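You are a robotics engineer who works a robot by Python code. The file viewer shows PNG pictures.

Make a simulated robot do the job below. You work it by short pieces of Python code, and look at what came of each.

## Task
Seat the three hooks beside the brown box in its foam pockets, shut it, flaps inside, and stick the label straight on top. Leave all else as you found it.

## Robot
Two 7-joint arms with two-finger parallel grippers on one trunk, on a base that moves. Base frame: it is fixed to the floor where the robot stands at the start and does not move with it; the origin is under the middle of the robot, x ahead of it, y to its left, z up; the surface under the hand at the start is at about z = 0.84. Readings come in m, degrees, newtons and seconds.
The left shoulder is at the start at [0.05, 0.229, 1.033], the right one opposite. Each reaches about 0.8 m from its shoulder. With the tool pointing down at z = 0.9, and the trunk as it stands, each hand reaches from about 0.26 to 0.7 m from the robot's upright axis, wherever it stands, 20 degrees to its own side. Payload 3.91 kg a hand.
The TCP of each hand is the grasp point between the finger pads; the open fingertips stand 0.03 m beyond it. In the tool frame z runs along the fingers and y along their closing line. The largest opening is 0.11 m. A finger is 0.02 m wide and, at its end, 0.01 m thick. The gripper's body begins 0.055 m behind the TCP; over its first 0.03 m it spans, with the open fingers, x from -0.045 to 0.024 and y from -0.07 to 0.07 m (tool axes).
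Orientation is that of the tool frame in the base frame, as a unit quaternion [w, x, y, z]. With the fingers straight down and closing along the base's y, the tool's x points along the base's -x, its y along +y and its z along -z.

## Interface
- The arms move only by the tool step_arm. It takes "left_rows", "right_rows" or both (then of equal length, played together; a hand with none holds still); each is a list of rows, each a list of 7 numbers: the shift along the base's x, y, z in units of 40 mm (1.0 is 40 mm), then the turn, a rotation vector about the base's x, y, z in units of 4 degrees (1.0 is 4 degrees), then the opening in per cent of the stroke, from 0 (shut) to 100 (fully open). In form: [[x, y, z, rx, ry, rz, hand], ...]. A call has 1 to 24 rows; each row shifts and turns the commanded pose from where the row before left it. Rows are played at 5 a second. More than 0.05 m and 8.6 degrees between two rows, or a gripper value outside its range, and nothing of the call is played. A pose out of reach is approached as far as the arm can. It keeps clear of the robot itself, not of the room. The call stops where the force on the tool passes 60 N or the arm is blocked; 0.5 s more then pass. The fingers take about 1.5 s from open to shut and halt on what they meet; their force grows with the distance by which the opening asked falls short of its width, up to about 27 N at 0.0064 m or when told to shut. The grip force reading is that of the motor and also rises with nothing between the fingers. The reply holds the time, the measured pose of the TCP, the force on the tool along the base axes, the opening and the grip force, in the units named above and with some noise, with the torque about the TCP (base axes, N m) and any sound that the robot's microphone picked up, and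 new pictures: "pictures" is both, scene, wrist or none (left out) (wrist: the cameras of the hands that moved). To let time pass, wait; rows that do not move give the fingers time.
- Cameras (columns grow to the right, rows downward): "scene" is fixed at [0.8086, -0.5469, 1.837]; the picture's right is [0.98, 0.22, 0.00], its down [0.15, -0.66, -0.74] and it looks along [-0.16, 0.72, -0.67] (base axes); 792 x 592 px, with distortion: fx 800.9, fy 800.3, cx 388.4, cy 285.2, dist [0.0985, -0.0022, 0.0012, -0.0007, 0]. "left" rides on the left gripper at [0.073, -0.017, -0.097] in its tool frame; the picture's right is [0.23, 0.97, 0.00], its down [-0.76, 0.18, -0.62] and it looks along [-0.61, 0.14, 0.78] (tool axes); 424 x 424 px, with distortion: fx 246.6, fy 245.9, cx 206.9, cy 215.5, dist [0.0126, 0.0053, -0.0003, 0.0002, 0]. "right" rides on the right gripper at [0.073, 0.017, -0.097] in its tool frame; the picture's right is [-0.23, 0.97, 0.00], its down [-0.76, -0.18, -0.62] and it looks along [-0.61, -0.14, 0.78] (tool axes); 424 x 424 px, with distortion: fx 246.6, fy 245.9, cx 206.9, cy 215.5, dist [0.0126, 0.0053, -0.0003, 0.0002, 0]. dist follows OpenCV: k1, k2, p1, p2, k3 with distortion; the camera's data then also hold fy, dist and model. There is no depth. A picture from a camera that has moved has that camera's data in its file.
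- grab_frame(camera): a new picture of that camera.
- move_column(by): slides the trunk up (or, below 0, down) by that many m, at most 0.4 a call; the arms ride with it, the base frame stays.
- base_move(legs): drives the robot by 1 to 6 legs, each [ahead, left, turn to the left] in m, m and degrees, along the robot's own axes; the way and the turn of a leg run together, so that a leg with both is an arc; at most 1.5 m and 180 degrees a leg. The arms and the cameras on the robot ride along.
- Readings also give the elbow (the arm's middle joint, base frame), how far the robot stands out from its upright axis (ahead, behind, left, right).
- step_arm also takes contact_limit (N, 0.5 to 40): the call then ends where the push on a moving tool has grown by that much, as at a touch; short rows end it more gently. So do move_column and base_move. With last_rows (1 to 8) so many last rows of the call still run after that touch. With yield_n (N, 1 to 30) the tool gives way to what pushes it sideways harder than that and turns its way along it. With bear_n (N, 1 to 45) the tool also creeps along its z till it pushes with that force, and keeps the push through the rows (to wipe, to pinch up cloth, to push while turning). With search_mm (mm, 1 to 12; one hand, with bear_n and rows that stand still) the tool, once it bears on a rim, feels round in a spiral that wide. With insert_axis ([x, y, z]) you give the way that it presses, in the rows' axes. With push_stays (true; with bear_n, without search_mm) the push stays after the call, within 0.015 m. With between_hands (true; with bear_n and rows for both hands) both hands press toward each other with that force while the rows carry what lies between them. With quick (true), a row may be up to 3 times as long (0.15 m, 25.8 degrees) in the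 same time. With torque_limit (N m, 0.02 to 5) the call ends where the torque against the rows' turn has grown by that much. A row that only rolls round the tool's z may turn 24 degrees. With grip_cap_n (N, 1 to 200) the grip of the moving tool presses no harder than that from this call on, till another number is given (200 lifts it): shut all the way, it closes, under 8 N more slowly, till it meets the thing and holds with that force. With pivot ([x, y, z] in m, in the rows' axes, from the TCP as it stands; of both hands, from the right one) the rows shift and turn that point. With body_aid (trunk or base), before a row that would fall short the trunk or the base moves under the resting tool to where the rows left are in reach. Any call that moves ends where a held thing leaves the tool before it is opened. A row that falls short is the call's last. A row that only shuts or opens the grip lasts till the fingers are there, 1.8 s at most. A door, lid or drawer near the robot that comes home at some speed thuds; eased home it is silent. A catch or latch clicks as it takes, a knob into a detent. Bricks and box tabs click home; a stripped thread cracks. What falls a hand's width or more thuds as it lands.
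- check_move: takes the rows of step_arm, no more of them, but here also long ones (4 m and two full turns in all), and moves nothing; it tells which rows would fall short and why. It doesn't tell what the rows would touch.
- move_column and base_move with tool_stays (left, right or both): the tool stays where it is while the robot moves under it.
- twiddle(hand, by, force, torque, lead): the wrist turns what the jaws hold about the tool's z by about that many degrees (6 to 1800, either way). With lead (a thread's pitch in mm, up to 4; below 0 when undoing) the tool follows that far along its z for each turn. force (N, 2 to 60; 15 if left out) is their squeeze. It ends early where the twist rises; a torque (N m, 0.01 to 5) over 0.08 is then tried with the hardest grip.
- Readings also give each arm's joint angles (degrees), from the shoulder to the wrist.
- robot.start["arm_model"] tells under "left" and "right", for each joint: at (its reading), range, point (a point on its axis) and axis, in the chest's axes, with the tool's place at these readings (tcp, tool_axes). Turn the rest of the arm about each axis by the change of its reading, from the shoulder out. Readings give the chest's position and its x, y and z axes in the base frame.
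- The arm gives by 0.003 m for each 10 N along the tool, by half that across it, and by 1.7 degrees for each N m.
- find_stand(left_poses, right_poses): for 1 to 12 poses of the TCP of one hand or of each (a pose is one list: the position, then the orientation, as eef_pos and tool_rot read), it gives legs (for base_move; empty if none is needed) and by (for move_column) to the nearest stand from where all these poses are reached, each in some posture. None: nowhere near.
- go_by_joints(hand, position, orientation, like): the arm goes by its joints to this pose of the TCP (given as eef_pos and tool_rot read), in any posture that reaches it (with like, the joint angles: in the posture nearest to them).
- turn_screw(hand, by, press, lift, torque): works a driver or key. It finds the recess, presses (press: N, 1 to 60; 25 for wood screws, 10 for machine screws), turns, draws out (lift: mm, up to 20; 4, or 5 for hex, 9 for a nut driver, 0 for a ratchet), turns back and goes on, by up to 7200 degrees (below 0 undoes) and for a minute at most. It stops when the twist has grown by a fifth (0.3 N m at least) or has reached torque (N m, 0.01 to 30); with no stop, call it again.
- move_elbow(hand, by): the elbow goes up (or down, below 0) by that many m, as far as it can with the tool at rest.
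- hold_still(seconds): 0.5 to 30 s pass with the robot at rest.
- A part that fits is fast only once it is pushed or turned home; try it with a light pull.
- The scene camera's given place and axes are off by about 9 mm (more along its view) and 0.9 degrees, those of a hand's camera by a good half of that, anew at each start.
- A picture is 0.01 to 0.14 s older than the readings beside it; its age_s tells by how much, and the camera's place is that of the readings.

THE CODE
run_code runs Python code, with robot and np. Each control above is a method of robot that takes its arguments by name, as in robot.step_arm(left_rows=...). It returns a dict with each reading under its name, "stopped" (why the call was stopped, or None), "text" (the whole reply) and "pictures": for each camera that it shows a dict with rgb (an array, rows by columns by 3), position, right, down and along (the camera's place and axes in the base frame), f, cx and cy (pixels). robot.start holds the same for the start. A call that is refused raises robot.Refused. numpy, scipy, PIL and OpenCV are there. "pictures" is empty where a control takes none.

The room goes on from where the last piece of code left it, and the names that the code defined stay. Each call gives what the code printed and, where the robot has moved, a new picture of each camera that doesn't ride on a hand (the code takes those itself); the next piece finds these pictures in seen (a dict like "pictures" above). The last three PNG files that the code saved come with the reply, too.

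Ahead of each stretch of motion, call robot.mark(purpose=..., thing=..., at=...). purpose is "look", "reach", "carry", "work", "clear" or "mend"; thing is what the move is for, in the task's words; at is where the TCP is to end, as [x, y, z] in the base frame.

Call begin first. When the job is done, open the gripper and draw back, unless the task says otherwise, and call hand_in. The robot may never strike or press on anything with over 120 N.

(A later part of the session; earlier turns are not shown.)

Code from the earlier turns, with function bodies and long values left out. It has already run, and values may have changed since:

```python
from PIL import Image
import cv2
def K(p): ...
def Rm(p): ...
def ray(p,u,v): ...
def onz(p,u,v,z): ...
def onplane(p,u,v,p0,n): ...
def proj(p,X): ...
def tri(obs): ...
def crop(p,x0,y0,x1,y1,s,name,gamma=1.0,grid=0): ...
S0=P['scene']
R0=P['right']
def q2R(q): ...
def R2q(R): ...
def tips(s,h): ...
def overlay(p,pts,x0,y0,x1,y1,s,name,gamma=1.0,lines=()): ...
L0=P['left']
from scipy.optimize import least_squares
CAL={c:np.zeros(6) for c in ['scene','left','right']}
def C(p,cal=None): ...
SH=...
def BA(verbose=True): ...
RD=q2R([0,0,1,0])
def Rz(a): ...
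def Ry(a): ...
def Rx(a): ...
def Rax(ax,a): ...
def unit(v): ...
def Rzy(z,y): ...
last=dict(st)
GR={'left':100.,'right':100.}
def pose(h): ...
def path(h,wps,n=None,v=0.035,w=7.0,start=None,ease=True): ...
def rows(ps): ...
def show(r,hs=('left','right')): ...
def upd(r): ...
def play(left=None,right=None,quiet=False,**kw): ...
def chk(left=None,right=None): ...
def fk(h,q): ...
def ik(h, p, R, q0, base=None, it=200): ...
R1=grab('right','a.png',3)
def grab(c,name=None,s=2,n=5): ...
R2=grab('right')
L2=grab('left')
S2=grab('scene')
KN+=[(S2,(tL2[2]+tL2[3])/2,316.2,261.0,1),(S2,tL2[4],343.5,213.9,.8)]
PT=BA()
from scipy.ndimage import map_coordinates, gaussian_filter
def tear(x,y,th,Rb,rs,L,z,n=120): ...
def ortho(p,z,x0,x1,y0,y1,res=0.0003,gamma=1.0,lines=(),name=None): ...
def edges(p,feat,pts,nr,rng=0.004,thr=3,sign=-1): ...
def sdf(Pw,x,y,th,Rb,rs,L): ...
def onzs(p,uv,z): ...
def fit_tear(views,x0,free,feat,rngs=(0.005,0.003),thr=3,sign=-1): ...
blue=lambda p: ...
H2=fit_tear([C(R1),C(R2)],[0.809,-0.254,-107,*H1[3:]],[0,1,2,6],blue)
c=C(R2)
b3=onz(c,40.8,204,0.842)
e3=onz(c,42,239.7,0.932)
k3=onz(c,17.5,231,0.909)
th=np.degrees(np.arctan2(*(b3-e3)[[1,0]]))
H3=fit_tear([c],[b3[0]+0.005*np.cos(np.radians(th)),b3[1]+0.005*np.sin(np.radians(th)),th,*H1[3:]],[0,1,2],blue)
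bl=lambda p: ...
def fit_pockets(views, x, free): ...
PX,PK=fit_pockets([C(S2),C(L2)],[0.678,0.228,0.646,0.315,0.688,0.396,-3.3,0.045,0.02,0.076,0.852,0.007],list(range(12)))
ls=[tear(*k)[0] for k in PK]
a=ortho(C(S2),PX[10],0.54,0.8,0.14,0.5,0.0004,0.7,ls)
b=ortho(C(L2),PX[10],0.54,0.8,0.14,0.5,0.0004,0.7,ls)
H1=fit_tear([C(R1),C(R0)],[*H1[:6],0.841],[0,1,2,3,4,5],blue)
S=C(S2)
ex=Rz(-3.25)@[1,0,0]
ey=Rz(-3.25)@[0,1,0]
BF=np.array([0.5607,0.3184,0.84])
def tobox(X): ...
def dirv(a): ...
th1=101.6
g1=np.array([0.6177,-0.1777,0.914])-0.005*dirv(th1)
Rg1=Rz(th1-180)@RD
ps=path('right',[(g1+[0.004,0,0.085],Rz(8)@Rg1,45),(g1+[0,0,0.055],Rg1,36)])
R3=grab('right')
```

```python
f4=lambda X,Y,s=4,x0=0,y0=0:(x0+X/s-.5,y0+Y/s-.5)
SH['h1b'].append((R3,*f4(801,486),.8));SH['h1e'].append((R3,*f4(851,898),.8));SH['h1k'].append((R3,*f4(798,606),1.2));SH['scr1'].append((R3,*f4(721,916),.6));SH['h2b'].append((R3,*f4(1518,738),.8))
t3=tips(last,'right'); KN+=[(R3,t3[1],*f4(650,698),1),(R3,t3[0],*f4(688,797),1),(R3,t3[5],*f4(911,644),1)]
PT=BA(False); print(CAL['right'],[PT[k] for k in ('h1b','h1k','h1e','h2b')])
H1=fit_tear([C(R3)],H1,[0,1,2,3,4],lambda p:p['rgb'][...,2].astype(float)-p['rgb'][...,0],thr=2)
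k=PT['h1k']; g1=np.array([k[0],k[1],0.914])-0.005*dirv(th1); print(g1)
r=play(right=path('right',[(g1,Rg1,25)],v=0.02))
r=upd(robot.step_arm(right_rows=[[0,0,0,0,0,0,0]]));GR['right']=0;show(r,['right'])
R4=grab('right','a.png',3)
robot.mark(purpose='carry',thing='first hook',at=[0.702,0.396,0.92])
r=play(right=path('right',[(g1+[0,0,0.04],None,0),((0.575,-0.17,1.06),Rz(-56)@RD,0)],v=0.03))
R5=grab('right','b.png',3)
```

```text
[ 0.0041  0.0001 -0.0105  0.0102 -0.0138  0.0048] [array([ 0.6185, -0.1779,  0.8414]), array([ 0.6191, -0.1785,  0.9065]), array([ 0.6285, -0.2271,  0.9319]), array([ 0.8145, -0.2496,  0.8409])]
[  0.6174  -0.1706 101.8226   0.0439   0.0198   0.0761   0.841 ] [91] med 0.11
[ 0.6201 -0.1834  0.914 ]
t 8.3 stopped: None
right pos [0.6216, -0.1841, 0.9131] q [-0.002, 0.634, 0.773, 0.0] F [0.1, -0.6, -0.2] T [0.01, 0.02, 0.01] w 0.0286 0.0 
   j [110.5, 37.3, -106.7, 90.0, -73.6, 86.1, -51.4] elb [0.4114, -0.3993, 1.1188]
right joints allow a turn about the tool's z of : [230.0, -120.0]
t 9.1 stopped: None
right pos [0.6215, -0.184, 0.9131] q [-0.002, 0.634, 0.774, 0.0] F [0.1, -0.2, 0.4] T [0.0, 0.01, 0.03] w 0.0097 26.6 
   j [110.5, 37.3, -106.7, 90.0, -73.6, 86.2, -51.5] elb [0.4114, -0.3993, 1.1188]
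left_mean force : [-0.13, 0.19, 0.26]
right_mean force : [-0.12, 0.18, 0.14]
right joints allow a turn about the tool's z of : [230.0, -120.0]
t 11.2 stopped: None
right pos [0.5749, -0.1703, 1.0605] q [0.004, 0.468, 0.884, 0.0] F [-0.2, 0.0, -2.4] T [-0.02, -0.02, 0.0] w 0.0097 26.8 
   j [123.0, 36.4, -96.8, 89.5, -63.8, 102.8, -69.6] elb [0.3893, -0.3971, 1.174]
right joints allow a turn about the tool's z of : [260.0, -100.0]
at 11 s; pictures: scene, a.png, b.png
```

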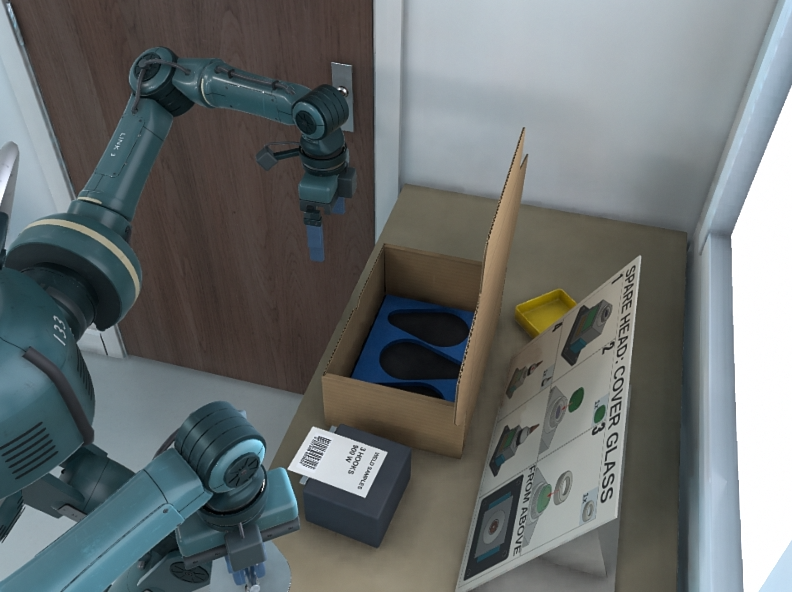

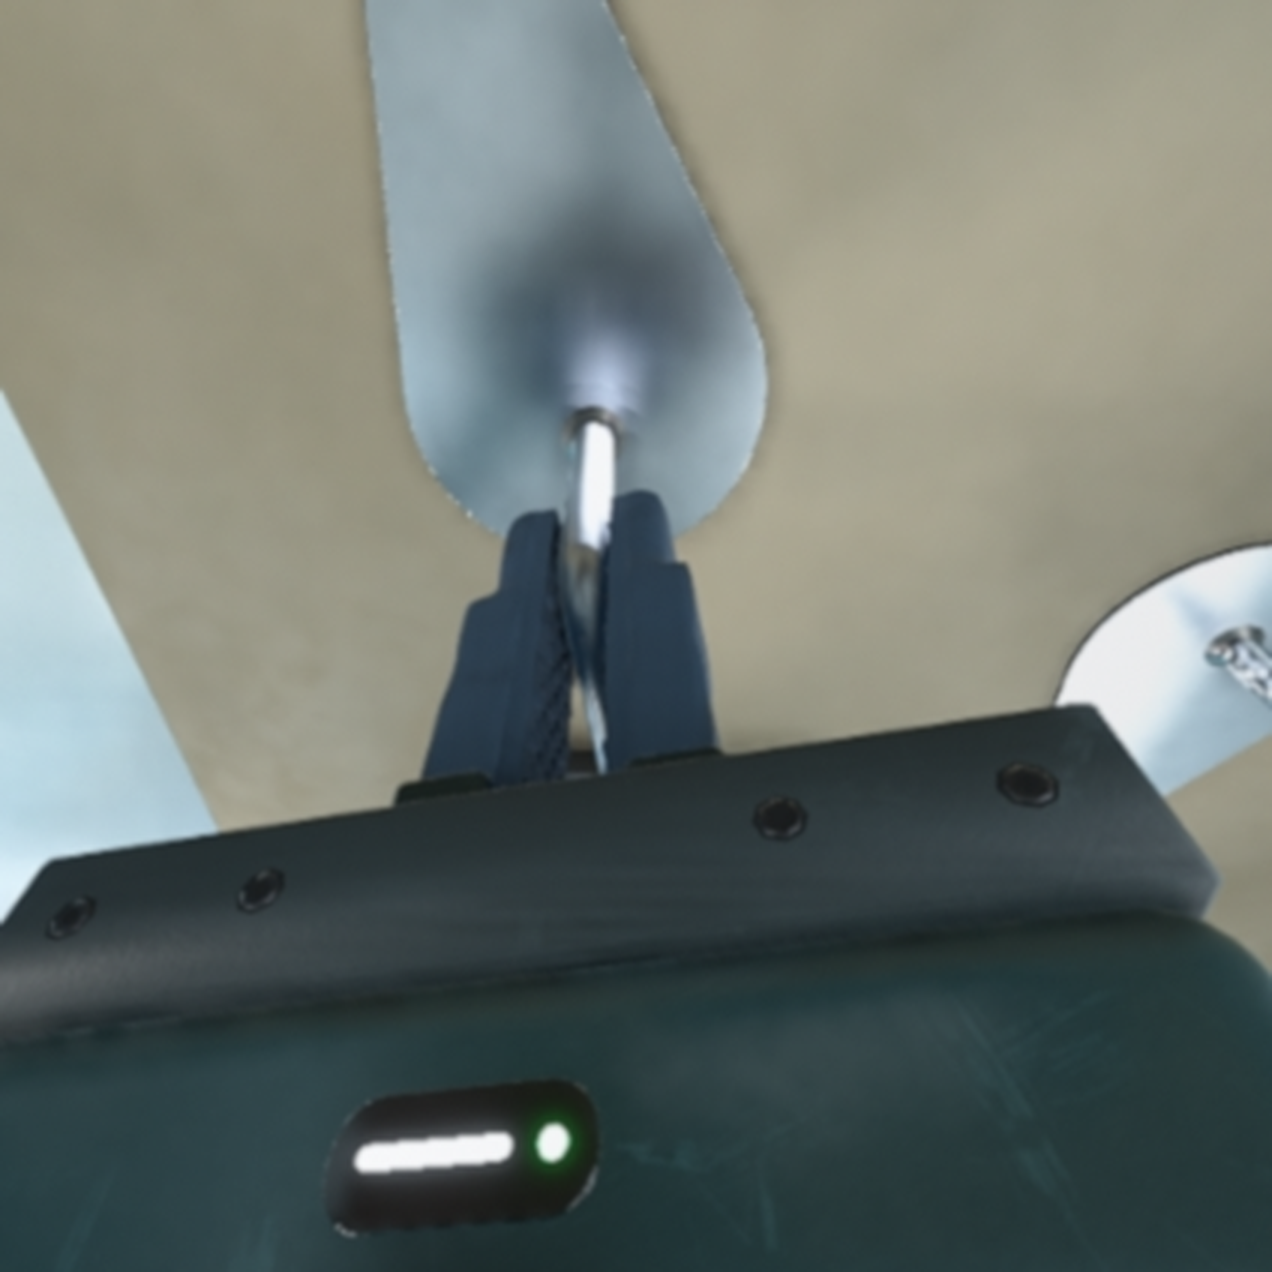

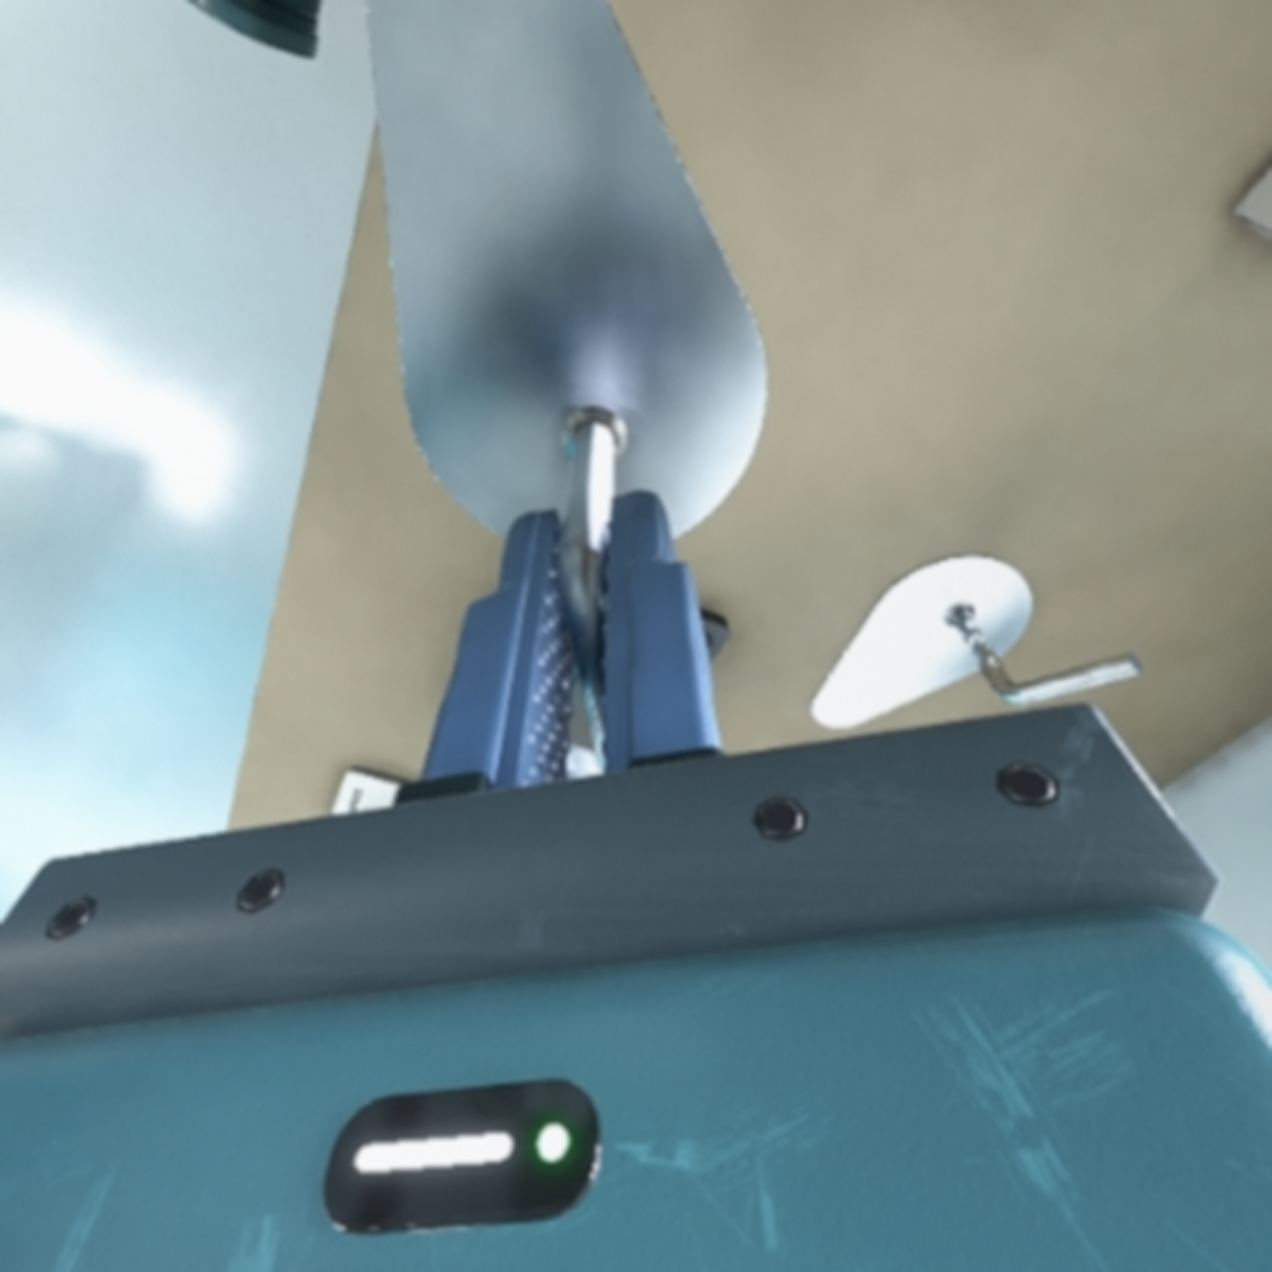

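```python
q0=last['right_joint angles']
print('max reach',max(np.linalg.norm(fk('right',[90,20,-90,e,0,0,0])[2][5]-[0.05,-0.229,0]) for e in range(2,60)))
T=[('over',(0.66,0.35,1.06),-3.5),('P3hi',(0.695,0.385,1.03),-3.5),('P3',(0.702,0.396,0.92),-3.5),('mid',(0.63,0.05,1.06),-50),('H3hi',(0.775,-0.45,0.99),-96),('H3',(0.775,-0.45,0.914),-96),('H2',(0.81,-0.245,0.914),-200),('H2',(0.81,-0.245,0.914),-284)]
for base in [(0.17,0.045,52,1.033),(0.18,0.05,52,1.033),(0.17,0.045,52,1.12)]:
    q=q0;print(base)
    for n,p,y in T:
        q,e,el=ik('right',p,Rz(y)@RD,q,base); print(n,q.round(),round(e,4),el)
```

```text
max reach 0.6113955549408046
(0.17, 0.045, 52, 1.033)
over [119.  28. -99.  64. -69. 105. -88.] 0.0 [0.6358 0.0624 1.1654]
P3hi [ 113.   21. -101.   48.  -72.  103.  -97.] 0.0001 [0.6225 0.1023 1.1472]
P3 [ 104.   24. -103.   55.  -75.   91.  -95.] 0.0 [0.6403 0.1019 1.0985]
mid [ 167.   76. -130.  118.  -58.  112.  -35.] 0.0147 [ 0.6355 -0.2135  1.118 ]
H3hi [  73.  121.  -57.   47.  -97.  109. -104.] 0.0 [ 0.5154 -0.332   1.0842]
H3 [  87.  123.  -74.   54.  -96.  101. -101.] 0.0 [ 0.4998 -0.3434  1.0463]
H2 [ 94. 117. -79.  86. -93. 105.  41.] 0.0 [ 0.5311 -0.3287  1.029 ]
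H2 [ 95. 117. -79.  86. -93. 105. 125.] 0.0 [ 0.5318 -0.3283  1.026 ]
(0.18, 0.05, 52, 1.033)
over [119.  29. -99.  67. -69. 105. -85.] 0.0 [0.648  0.0613 1.1666]
P3hi [ 114.   23. -100.   53.  -72.  102.  -94.] 0.0 [0.6373 0.0985 1.1491]
P3 [ 104.   25. -103.   59.  -75.   91.  -92.] 0.0001 [0.6543 0.0991 1.1007]
mid [ 167.   77. -129.  120.  -57.  112.  -33.] 0.0187 [ 0.6456 -0.2099  1.115 ]
H3hi [  74.  123.  -59.   49.  -95.  109. -104.] 0.0 [ 0.5149 -0.3316  1.0861]
H3 [  86.  125.  -75.   56.  -95.  101. -102.] 0.0001 [ 0.4999 -0.3422  1.0482]
H2 [ 92. 119. -78.  88. -91. 104.  41.] 0.0 [ 0.5303 -0.3294  1.0326]
H2 [ 93. 119. -78.  88. -92. 104. 125.] 0.0 [ 0.5307 -0.3292  1.0308]
(0.17, 0.045, 52, 1.12)
over [ 112.   33. -102.   75.  -73.   95.  -84.] 0.0 [0.6561 0.0511 1.2167]
P3hi [ 107.   26. -103.   59.  -75.   93.  -93.] 0.0 [0.6442 0.0894 1.1979]
P3 [  96.   25. -105.   57.  -78.   82.  -93.] 0.0 [0.6468 0.1026 1.146 ]
mid [ 131.   88. -102.  129.  -70.  111.  -34.] 0.0001 [ 0.64   -0.2279  1.1354]
H3hi [  94.  123.  -75.   55. -103.  104. -102.] 0.0 [ 0.502  -0.3428  1.1136]
H3 [ 103.  125.  -90.   56. -103.   95. -101.] 0.0001 [ 0.4945 -0.3434  1.0826]
H2 [ 117.  120. -102.   87. -104.  101.   39.] 0.0 [ 0.5245 -0.3237  1.0517]
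H2 [ 125.  121. -104.   87. -109.  105.  122.] 0.0 [ 0.5267 -0.317   1.0333]
at 11 s; pictures: none, as the robot has not moved
```

```python
S5=grab('scene')
ims=[ortho(C(p),0.15,-0.4,0.8,-0.7,0.7,0.002,0.7) for p in (R5,R3,S5,L2)]
Image.fromarray(np.vstack([np.hstack(ims[:2]),np.hstack(ims[2:])])).save('a.png')
crop(S5,0,440,320,592,5,'b.png',0.6,20)
print(onz(C(L2),75,15,0),onz(C(L0),77,55,0),onz(C(R0),186,68,0),last['stands out'])
print(robot.find_stand(right_poses=[[0.702,0.396,0.92,*R2q(Rz(-3.5)@RD)],[0.775,-0.45,0.914,*R2q(Rz(-96)@RD)]])['text'])
print(robot.find_stand(right_poses=[[0.702,0.396,0.92,*R2q(Rz(-3.5)@RD)],[0.81,-0.245,0.914,*R2q(Rz(75)@RD)]])['text'])
print(robot.find_stand(right_poses=[[0.775,-0.45,0.914,*R2q(Rz(-96)@RD)]])['text'])
```

```text
[ 0.5421 -0.0916  0.    ] [ 0.5483 -0.0994  0.    ] [ 0.541  -0.1048  0.    ] [0.514, 0.295, 0.558, 0.463]
legs: [[0.15, 0.15, 0.0], [0.0, 0.0, 30.0]]
by: 0.1
legs: [[0.225, 0.225, 0.0]]
by: 0.0
legs: [[0.075, -0.15, 0.0], [0.0, 0.0, 15.0]]
by: 0.0
at 11 s; pictures: scene, a.png, b.png
```

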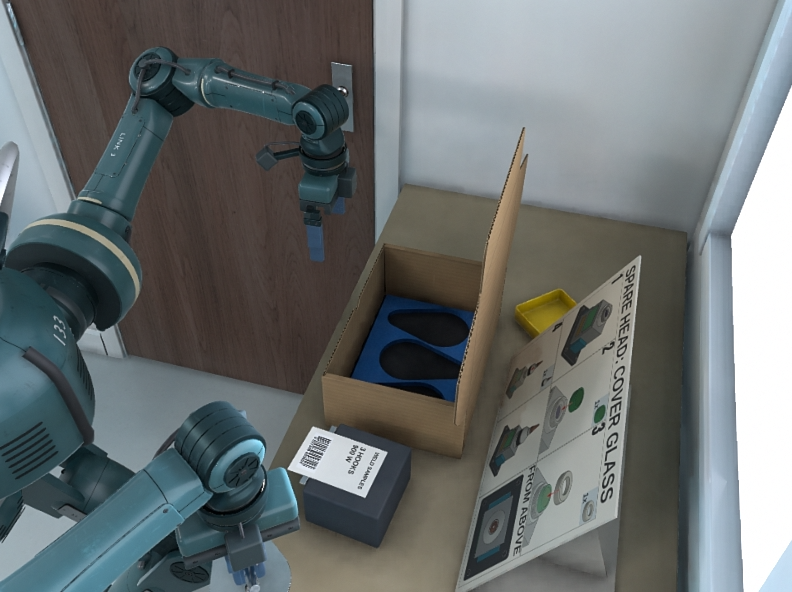

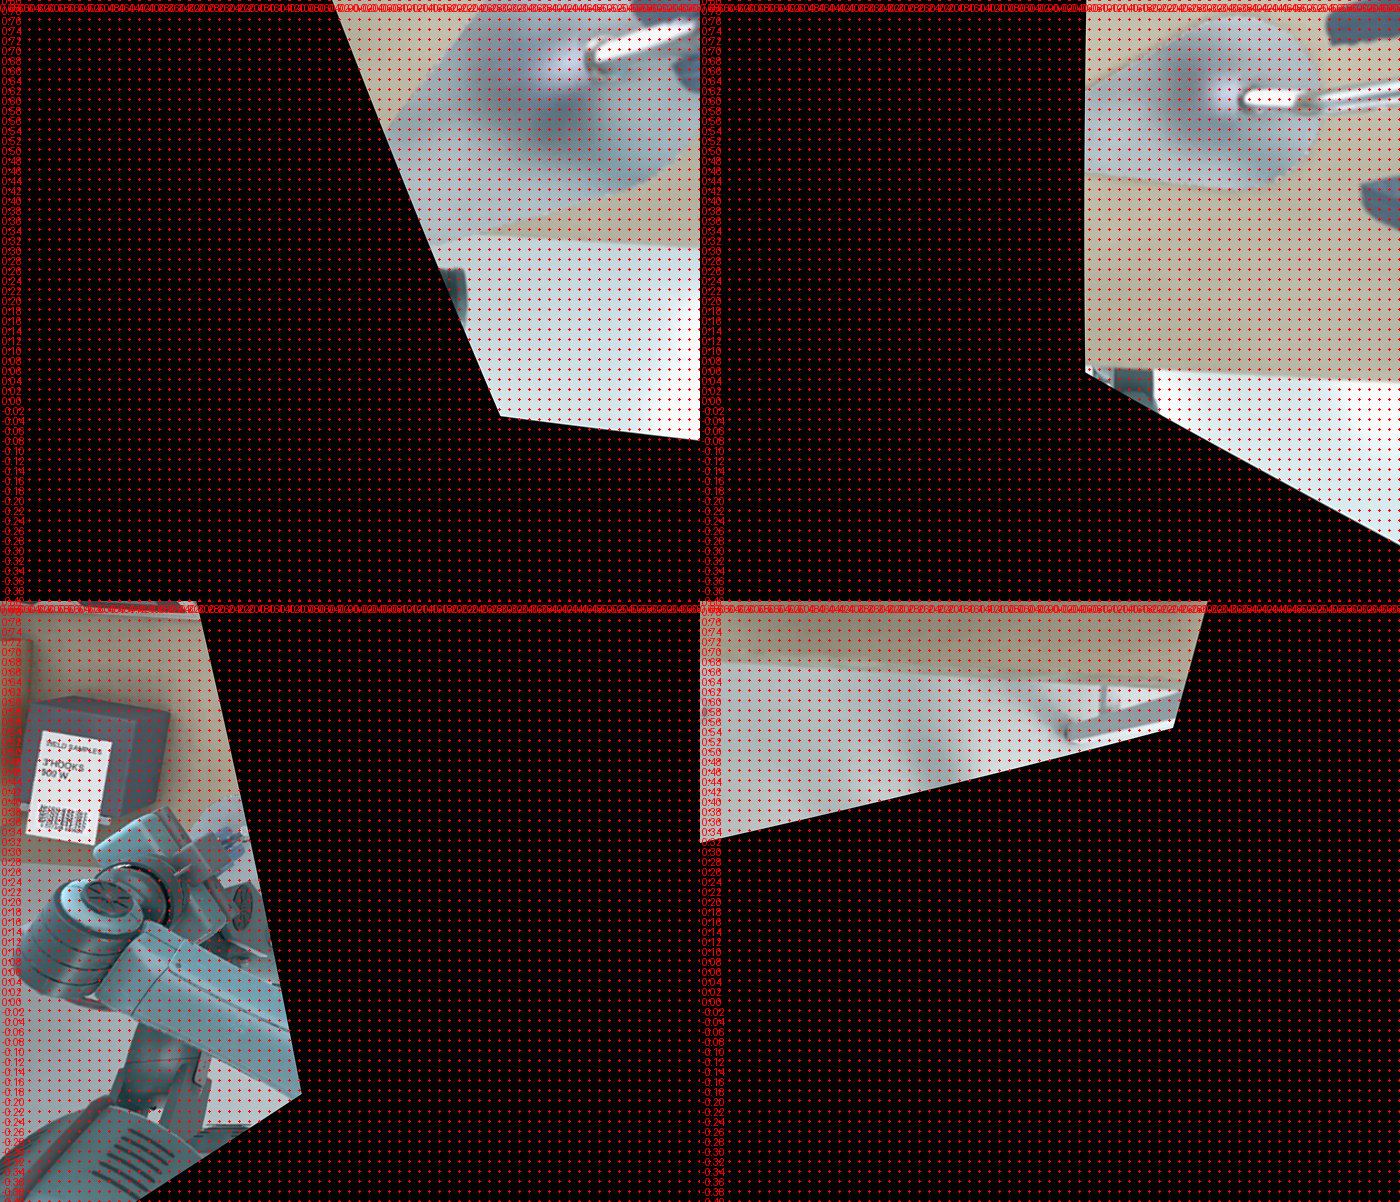

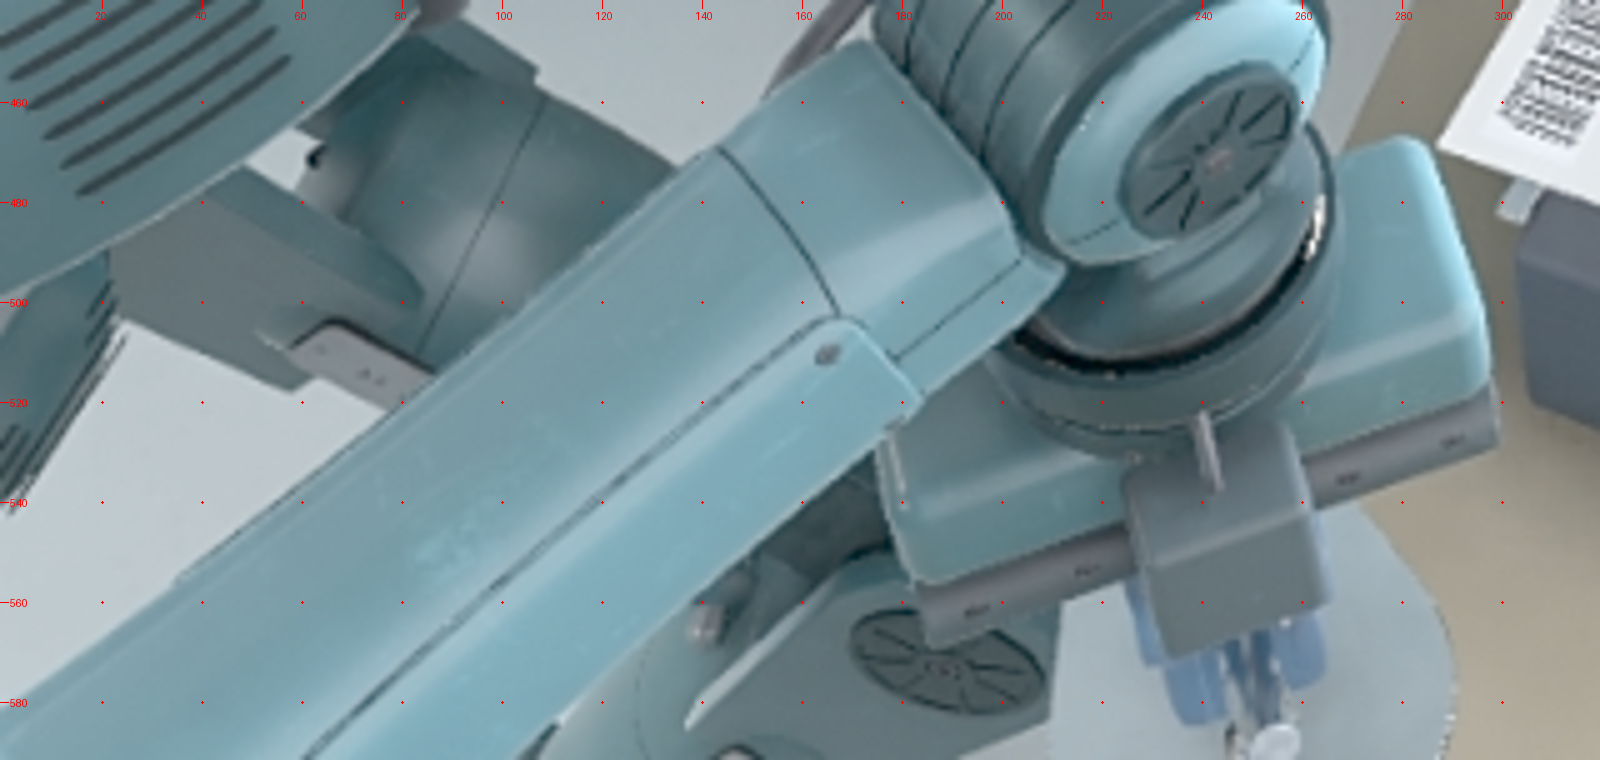

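```python
r=upd(robot.base_move(legs=[[0.097,0.039,46]])); show(r); print(r['robot x, y, heading'],r['chest position'],r['stands out'])
R6=grab('right'); S6=grab('scene')
overlay(C(R6),[],0,0,424,290,4,'a.png',0.7,lines=[tear(*k)[0] for k in PK])
```

```text
t 13.7 stopped: None
left pos [0.1753, 0.6143, 1.0554] q [0.001, -0.39, 0.921, 0.0] F [-0.2, 0.5, 0.0] T [0.02, 0.01, -0.01] w 0.1102 0.1 
   j [-10.3, 122.2, 26.2, 99.8, 123.8, -96.5, 22.3] elb [-0.0924, 0.4811, 1.2032]
right pos [0.6302, 0.2773, 1.0596] q [0.003, 0.089, 0.996, 0.003] F [-0.2, 0.2, -2.2] T [0.01, -0.02, -0.01] w 0.0097 26.6 
   j [122.9, 36.4, -96.9, 89.4, -63.8, 102.8, -69.6] elb [0.6635, -0.0097, 1.1743]
[0.1868, 0.071, 45.9] [0.1905, 0.0707, 1.0345] [0.515, 0.295, 0.558, 0.463]
at 14 s; pictures: scene, a.png
```

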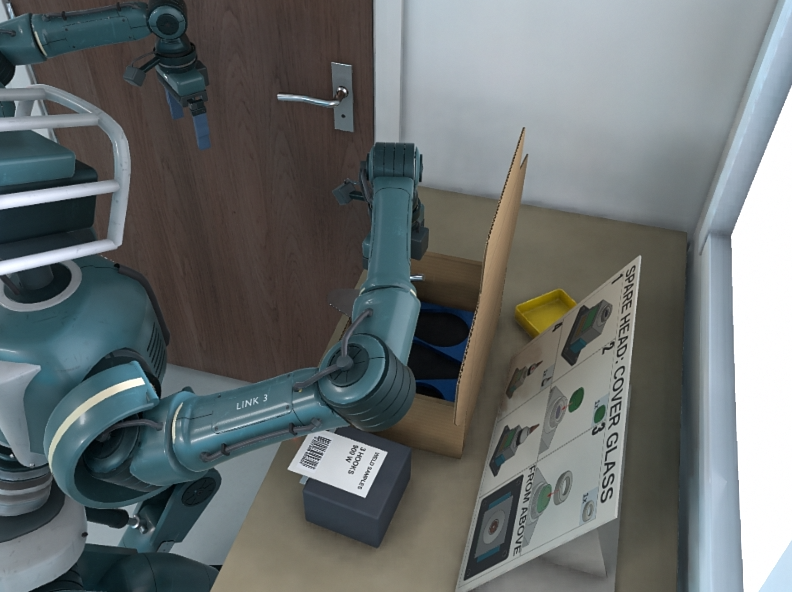

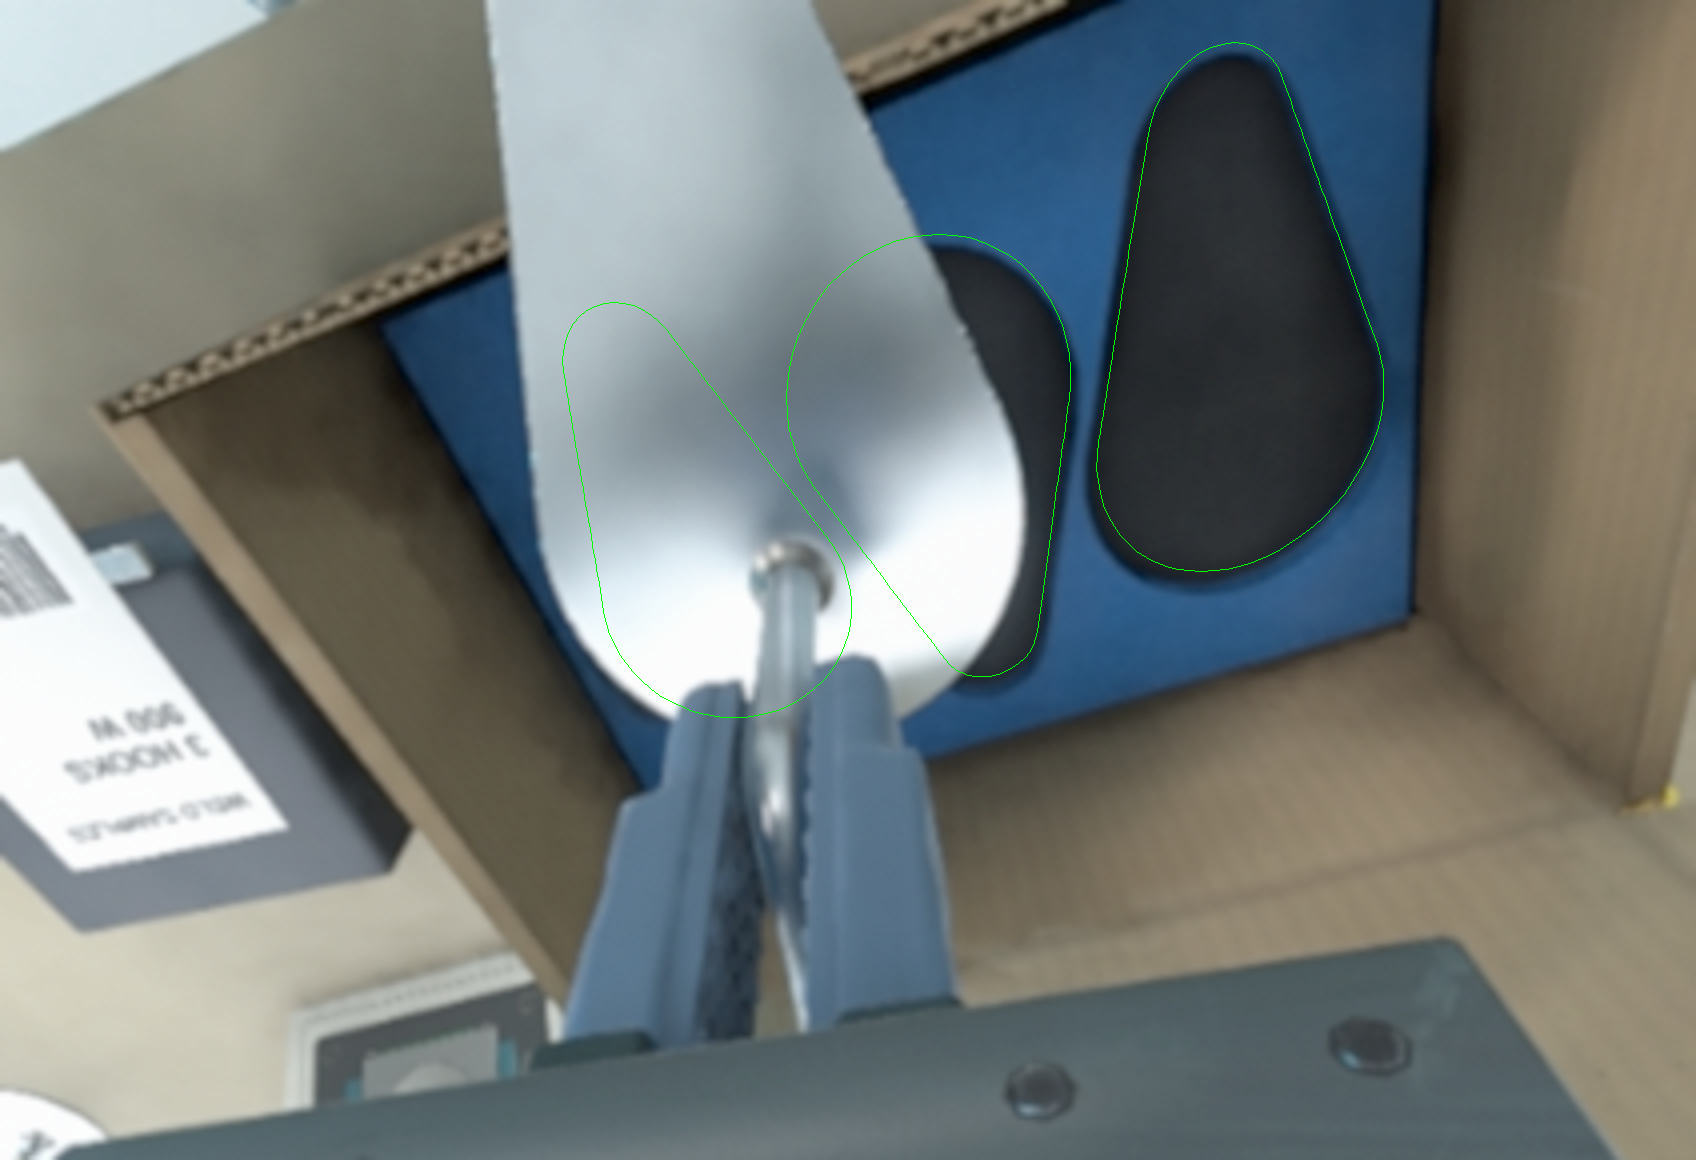

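```python
SH['labFR'].append((R6,*f4(75,873),.7))
SH['labFL']=[(R6,*f4(289,827),.6),(S0,387.5,451.7,.5)]
SH['labNL2']=[(R6,*f4(18,458),.7),(S0,312.3,425.3,.5),(R0,371,202.8,.7)]
SH['bFRt']=[(R6,*f4(88,404),1),(S0,321.3,374.7,.8)]
SH['h2b'].append((R5,*f4(960,614,3),.8)); SH['h2e']=[(R5,*f4(1138,664,3),.8),(R2,202,238.8,.7)]; SH['h2k']=[(R5,*f4(1007,692,3),1),(R2,167.8,226,1)]
PT=BA()
S=C(S2)
for n,(u,v),yb in [('lidNR',(480.5,293),-0.143),('tuckNR',(487,240),-0.135),('tuckFL',(523.5,127),0.135),('lidFL',(520,168),0.143)]:
    print(n,tobox(onplane(S,u,v,BF+yb*ey,ey)))
c=C(R6)
for n,(X,Y),z in [('foamBL',(1409,624),0.852),('foamFR',(380,325),0.852),('wallBLin',(1622,810),.9575),('wallBLout',(1665,800),.9575),('wallRin',(150,418),.9575),('wallRout',(105,432),.9575),('wallRin2',(572,980),.9575),('wallRout2',(530,975),.9575),('hinge',(1100,925),.9575),('hinge',(1500,838),.9575)]:
    print(n,tobox(onz(c,*f4(X,Y),z)))
P3=fit_tear([c],[0.692,0.396,176.5,0.043,0.019,0.077,0.852],[0,1,2,3,4,5],blue,sign=1,thr=2)
p6,Rr6=pose('right'); zpl=p6[2]-(0.9131-0.841)
g=p6+0.013*dirv(170)
HH=fit_tear([c],[g[0],g[1],169.8,0.0439,0.0198,0.0761,zpl],[0,1,2,3,4],lambda p:p['rgb'][...,0].astype(float)*.5+p['rgb'][...,2]*.5,thr=3)
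ortho(c,0.852,0.54,0.8,0.14,0.5,0.0003,0.7,[tear(*P3)[0]],'a.png')
ortho(c,zpl,0.53,0.68,0.2,0.35,0.0002,1,[tear(*HH)[0]],'b.png')
```

```text
scene [3.7679 0.2746 4.1131] [0.8561 0.355  0.3388]
left [-1.699   3.2044  8.0697] [0.1583 0.1157 0.3114]
right [  4.7325   0.1228 -10.7232] [ 0.5815 -0.601   0.256 ]
known res [[1.2, -0.2], [1.7, 1.1], [0.6, -0.1], [0.6, -0.3], [0.2, -0.8], [-0.1, 1.0], [0.4, -0.4], [-0.6, 0.1], [-0.6, -0.8], [-0.4, -0.3], [-0.3, -1.6], [0.2, -2.5], [0.1, 0.1], [0.0, 0.5], [-1.7, -1.3], [-1.2, -0.2], [-4.2, -0.7]]
labNL [0.5393 0.0303 0.9145] [[-0.3, 0.5], [0.3, 0.1]]
bar [0.5623 0.0139 0.914 ] [[0.1, 1.5], [-0.1, 0.1], [0.8, -0.0]]
tabFL [0.5357 0.8027 0.8413] [[0.0, -0.3], [-0.1, -0.2]]
blk [0.5689 0.0048 0.844 ] [[0.1, -0.1], [-0.2, -0.1]]
scr1 [ 0.5904 -0.3034  0.8514] [[0.0, -0.4], [-0.1, 0.1], [0.2, 0.2], [0.0, 0.1]]
scr2 [ 0.6847 -0.308   0.8542] [[0.2, -0.1], [-0.2, 0.1]]
h1b [ 0.6183 -0.1782  0.8415] [[0.2, -0.6], [0.5, 0.7], [-0.1, 0.0], [-0.4, 0.5]]
h1e [ 0.6283 -0.2274  0.9317] [[0.5, -0.5], [-0.3, 0.5], [-0.2, 0.3]]
h1k [ 0.6191 -0.1787  0.9062] [[0.3, -0.7], [0.6, 1.2], [-0.4, 0.5]]
h2b [ 0.8152 -0.2509  0.8394] [[0.3, -0.2], [-0.0, 0.7], [-0.7, -0.0], [0.4, 0.1]]
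labFR [0.6532 0.011  0.9155] [[0.1, 0.1], [0.5, -0.9], [-0.1, 0.5], [-0.7, 0.0]]
sgn [0.8202 0.0173 0.9006] [[0.0, -0.1], [-0.1, -0.0]]
sgn2 [0.8386 0.0503 0.9296] [[-0.0, 0.0], [0.0, 0.0]]
bFLt [0.5699 0.4695 0.9567] [[0.1, -0.2], [-0.1, -0.2]]
notch [0.5601 0.3299 0.9639] [[-2.4, 1.3], [0.2, 0.5]]
bFLb [0.5693 0.4704 0.8436] [[0.1, 0.1], [-0.1, -0.0]]
bFRb [0.553  0.1656 0.8393] [[-0.0, -0.1], [-0.1, 0.1]]
labFL [0.6656 0.0871 0.9152] [[-0.1, -0.0], [0.1, -0.0]]
labNL2 [0.5527 0.1066 0.9145] [[-0.2, -0.4], [0.3, 0.4], [0.3, 0.2]]
bFRt [0.5514 0.1637 0.9584] [[-0.1, -0.1], [0.3, 0.0]]
h2e [ 0.8223 -0.2009  0.9332] [[-0.7, -0.0], [0.5, 0.5]]
h2k [ 0.8122 -0.2492  0.9054] [[0.5, -0.0], [-0.5, -0.4]]
lidNR [ 0.2109 -0.143   0.3251]
tuckNR [ 0.2107 -0.135   0.402 ]
tuckFL [0.2098 0.135  0.3891]
lidFL [0.2122 0.143  0.3158]
foamBL [0.2073 0.1353 0.012 ]
foamFR [ 0.0114 -0.14    0.012 ]
wallBLin [0.2116 0.1411 0.1175]
wallBLout [0.2118 0.1509 0.1175]
wallRin [ 0.0054 -0.1464  0.1175]
wallRout [ 0.0047 -0.1566  0.1175]
wallRin2 [ 0.1736 -0.147   0.1175]
wallRout2 [ 0.1674 -0.1576  0.1175]
hinge [0.2059 0.0062 0.1175]
hinge [0.2108 0.1121 0.1175]
[  0.6908   0.394  175.018    0.0433   0.0218   0.0731   0.852 ] [109] med 0.2
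[  0.6181   0.281  170.3039   0.0441   0.0199   0.0761   0.9875] [81] med 0.13
at 14 s; pictures: a.png, b.png
```

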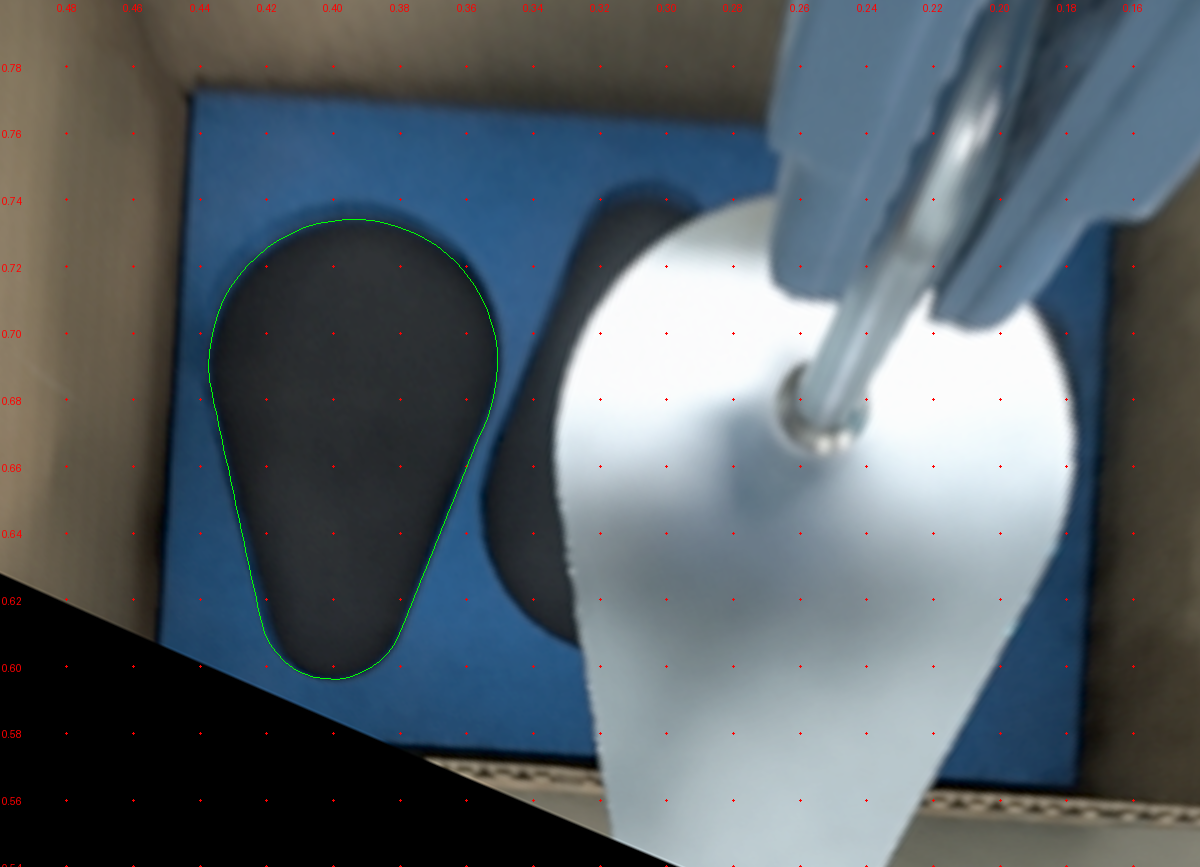

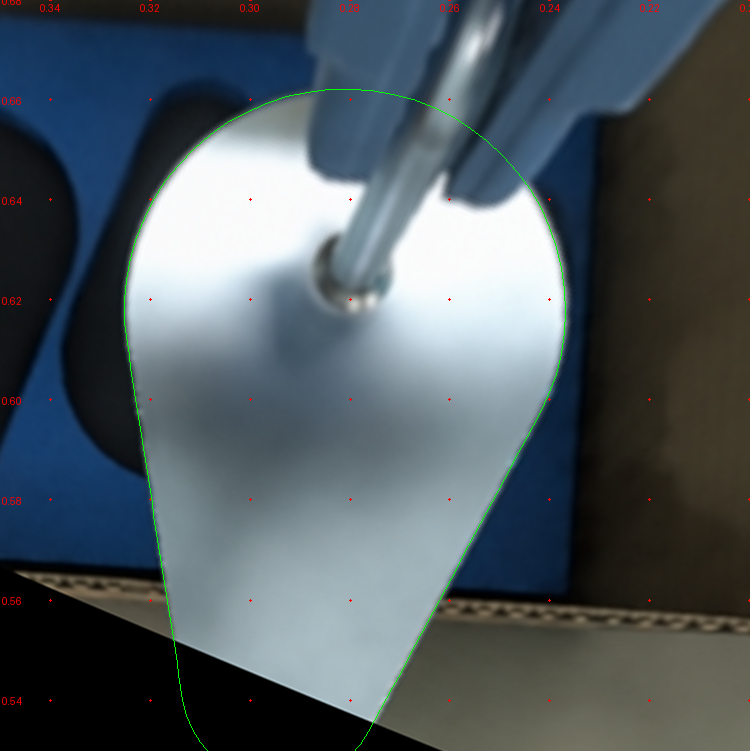

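```python
def yaw_of(R): return np.degrees(np.arctan2(-R[1,0],-R[0,0]))
def held(HH):
    p,R=pose('right'); y=yaw_of(R)
    return Rz(-y)@(np.array([HH[0],HH[1],HH[6]])-p), HH[2]-y, R.T@(np.array([HH[0],HH[1],HH[6]])-p)
off,dth,offt=held(HH); print(off,dth,offt)
def tcp_for(x,y,th,z):
    R=Rz(th-dth)@RD; return np.array([x,y,z])-R@offt,R
pt,Rt=tcp_for(0.6935,0.3955,176.6,0.872); print(pt)
ps=path('right',[((0.692,0.36,1.045),Rt,0),(pt+[-0.003,-0.008,0.04],Rt,0),(pt,Rt,0)],v=0.025)
chk(right=ps)
r=play(right=ps); print(r['chest position'])
R7=grab('right'); c=C(R7)
Image.fromarray(R7['rgb'][:290]).resize((424*4,290*4),Image.BICUBIC).save('b.png')
ortho(c,0.852,0.54,0.8,0.14,0.5,0.0003,0.7,[tear(0.6935,0.3955,176.6,0.0455,0.0215,0.076,0.852)[0]],'a.png')
```

```text
[-0.0126  0.0015 -0.0721] 180.51735881052352 [0.013 0.001 0.072]
[0.7064 0.3936 0.944 ]
every row is in reach
t 16.5 stopped: None
right pos [0.7056, 0.3958, 0.9441] q [-0.001, 0.035, 0.999, -0.002] F [0.3, 0.2, -1.9] T [0.0, -0.06, 0.02] w 0.0097 27.0 
   j [105.8, 18.0, -101.6, 55.7, -73.9, 93.3, -93.5] elb [0.6484, 0.1021, 1.1113]
right joints allow a turn about the tool's z of : [270.0, -80.0]
[0.1905, 0.0711, 1.0358]
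at 16 s; pictures: scene, b.png, a.png
```

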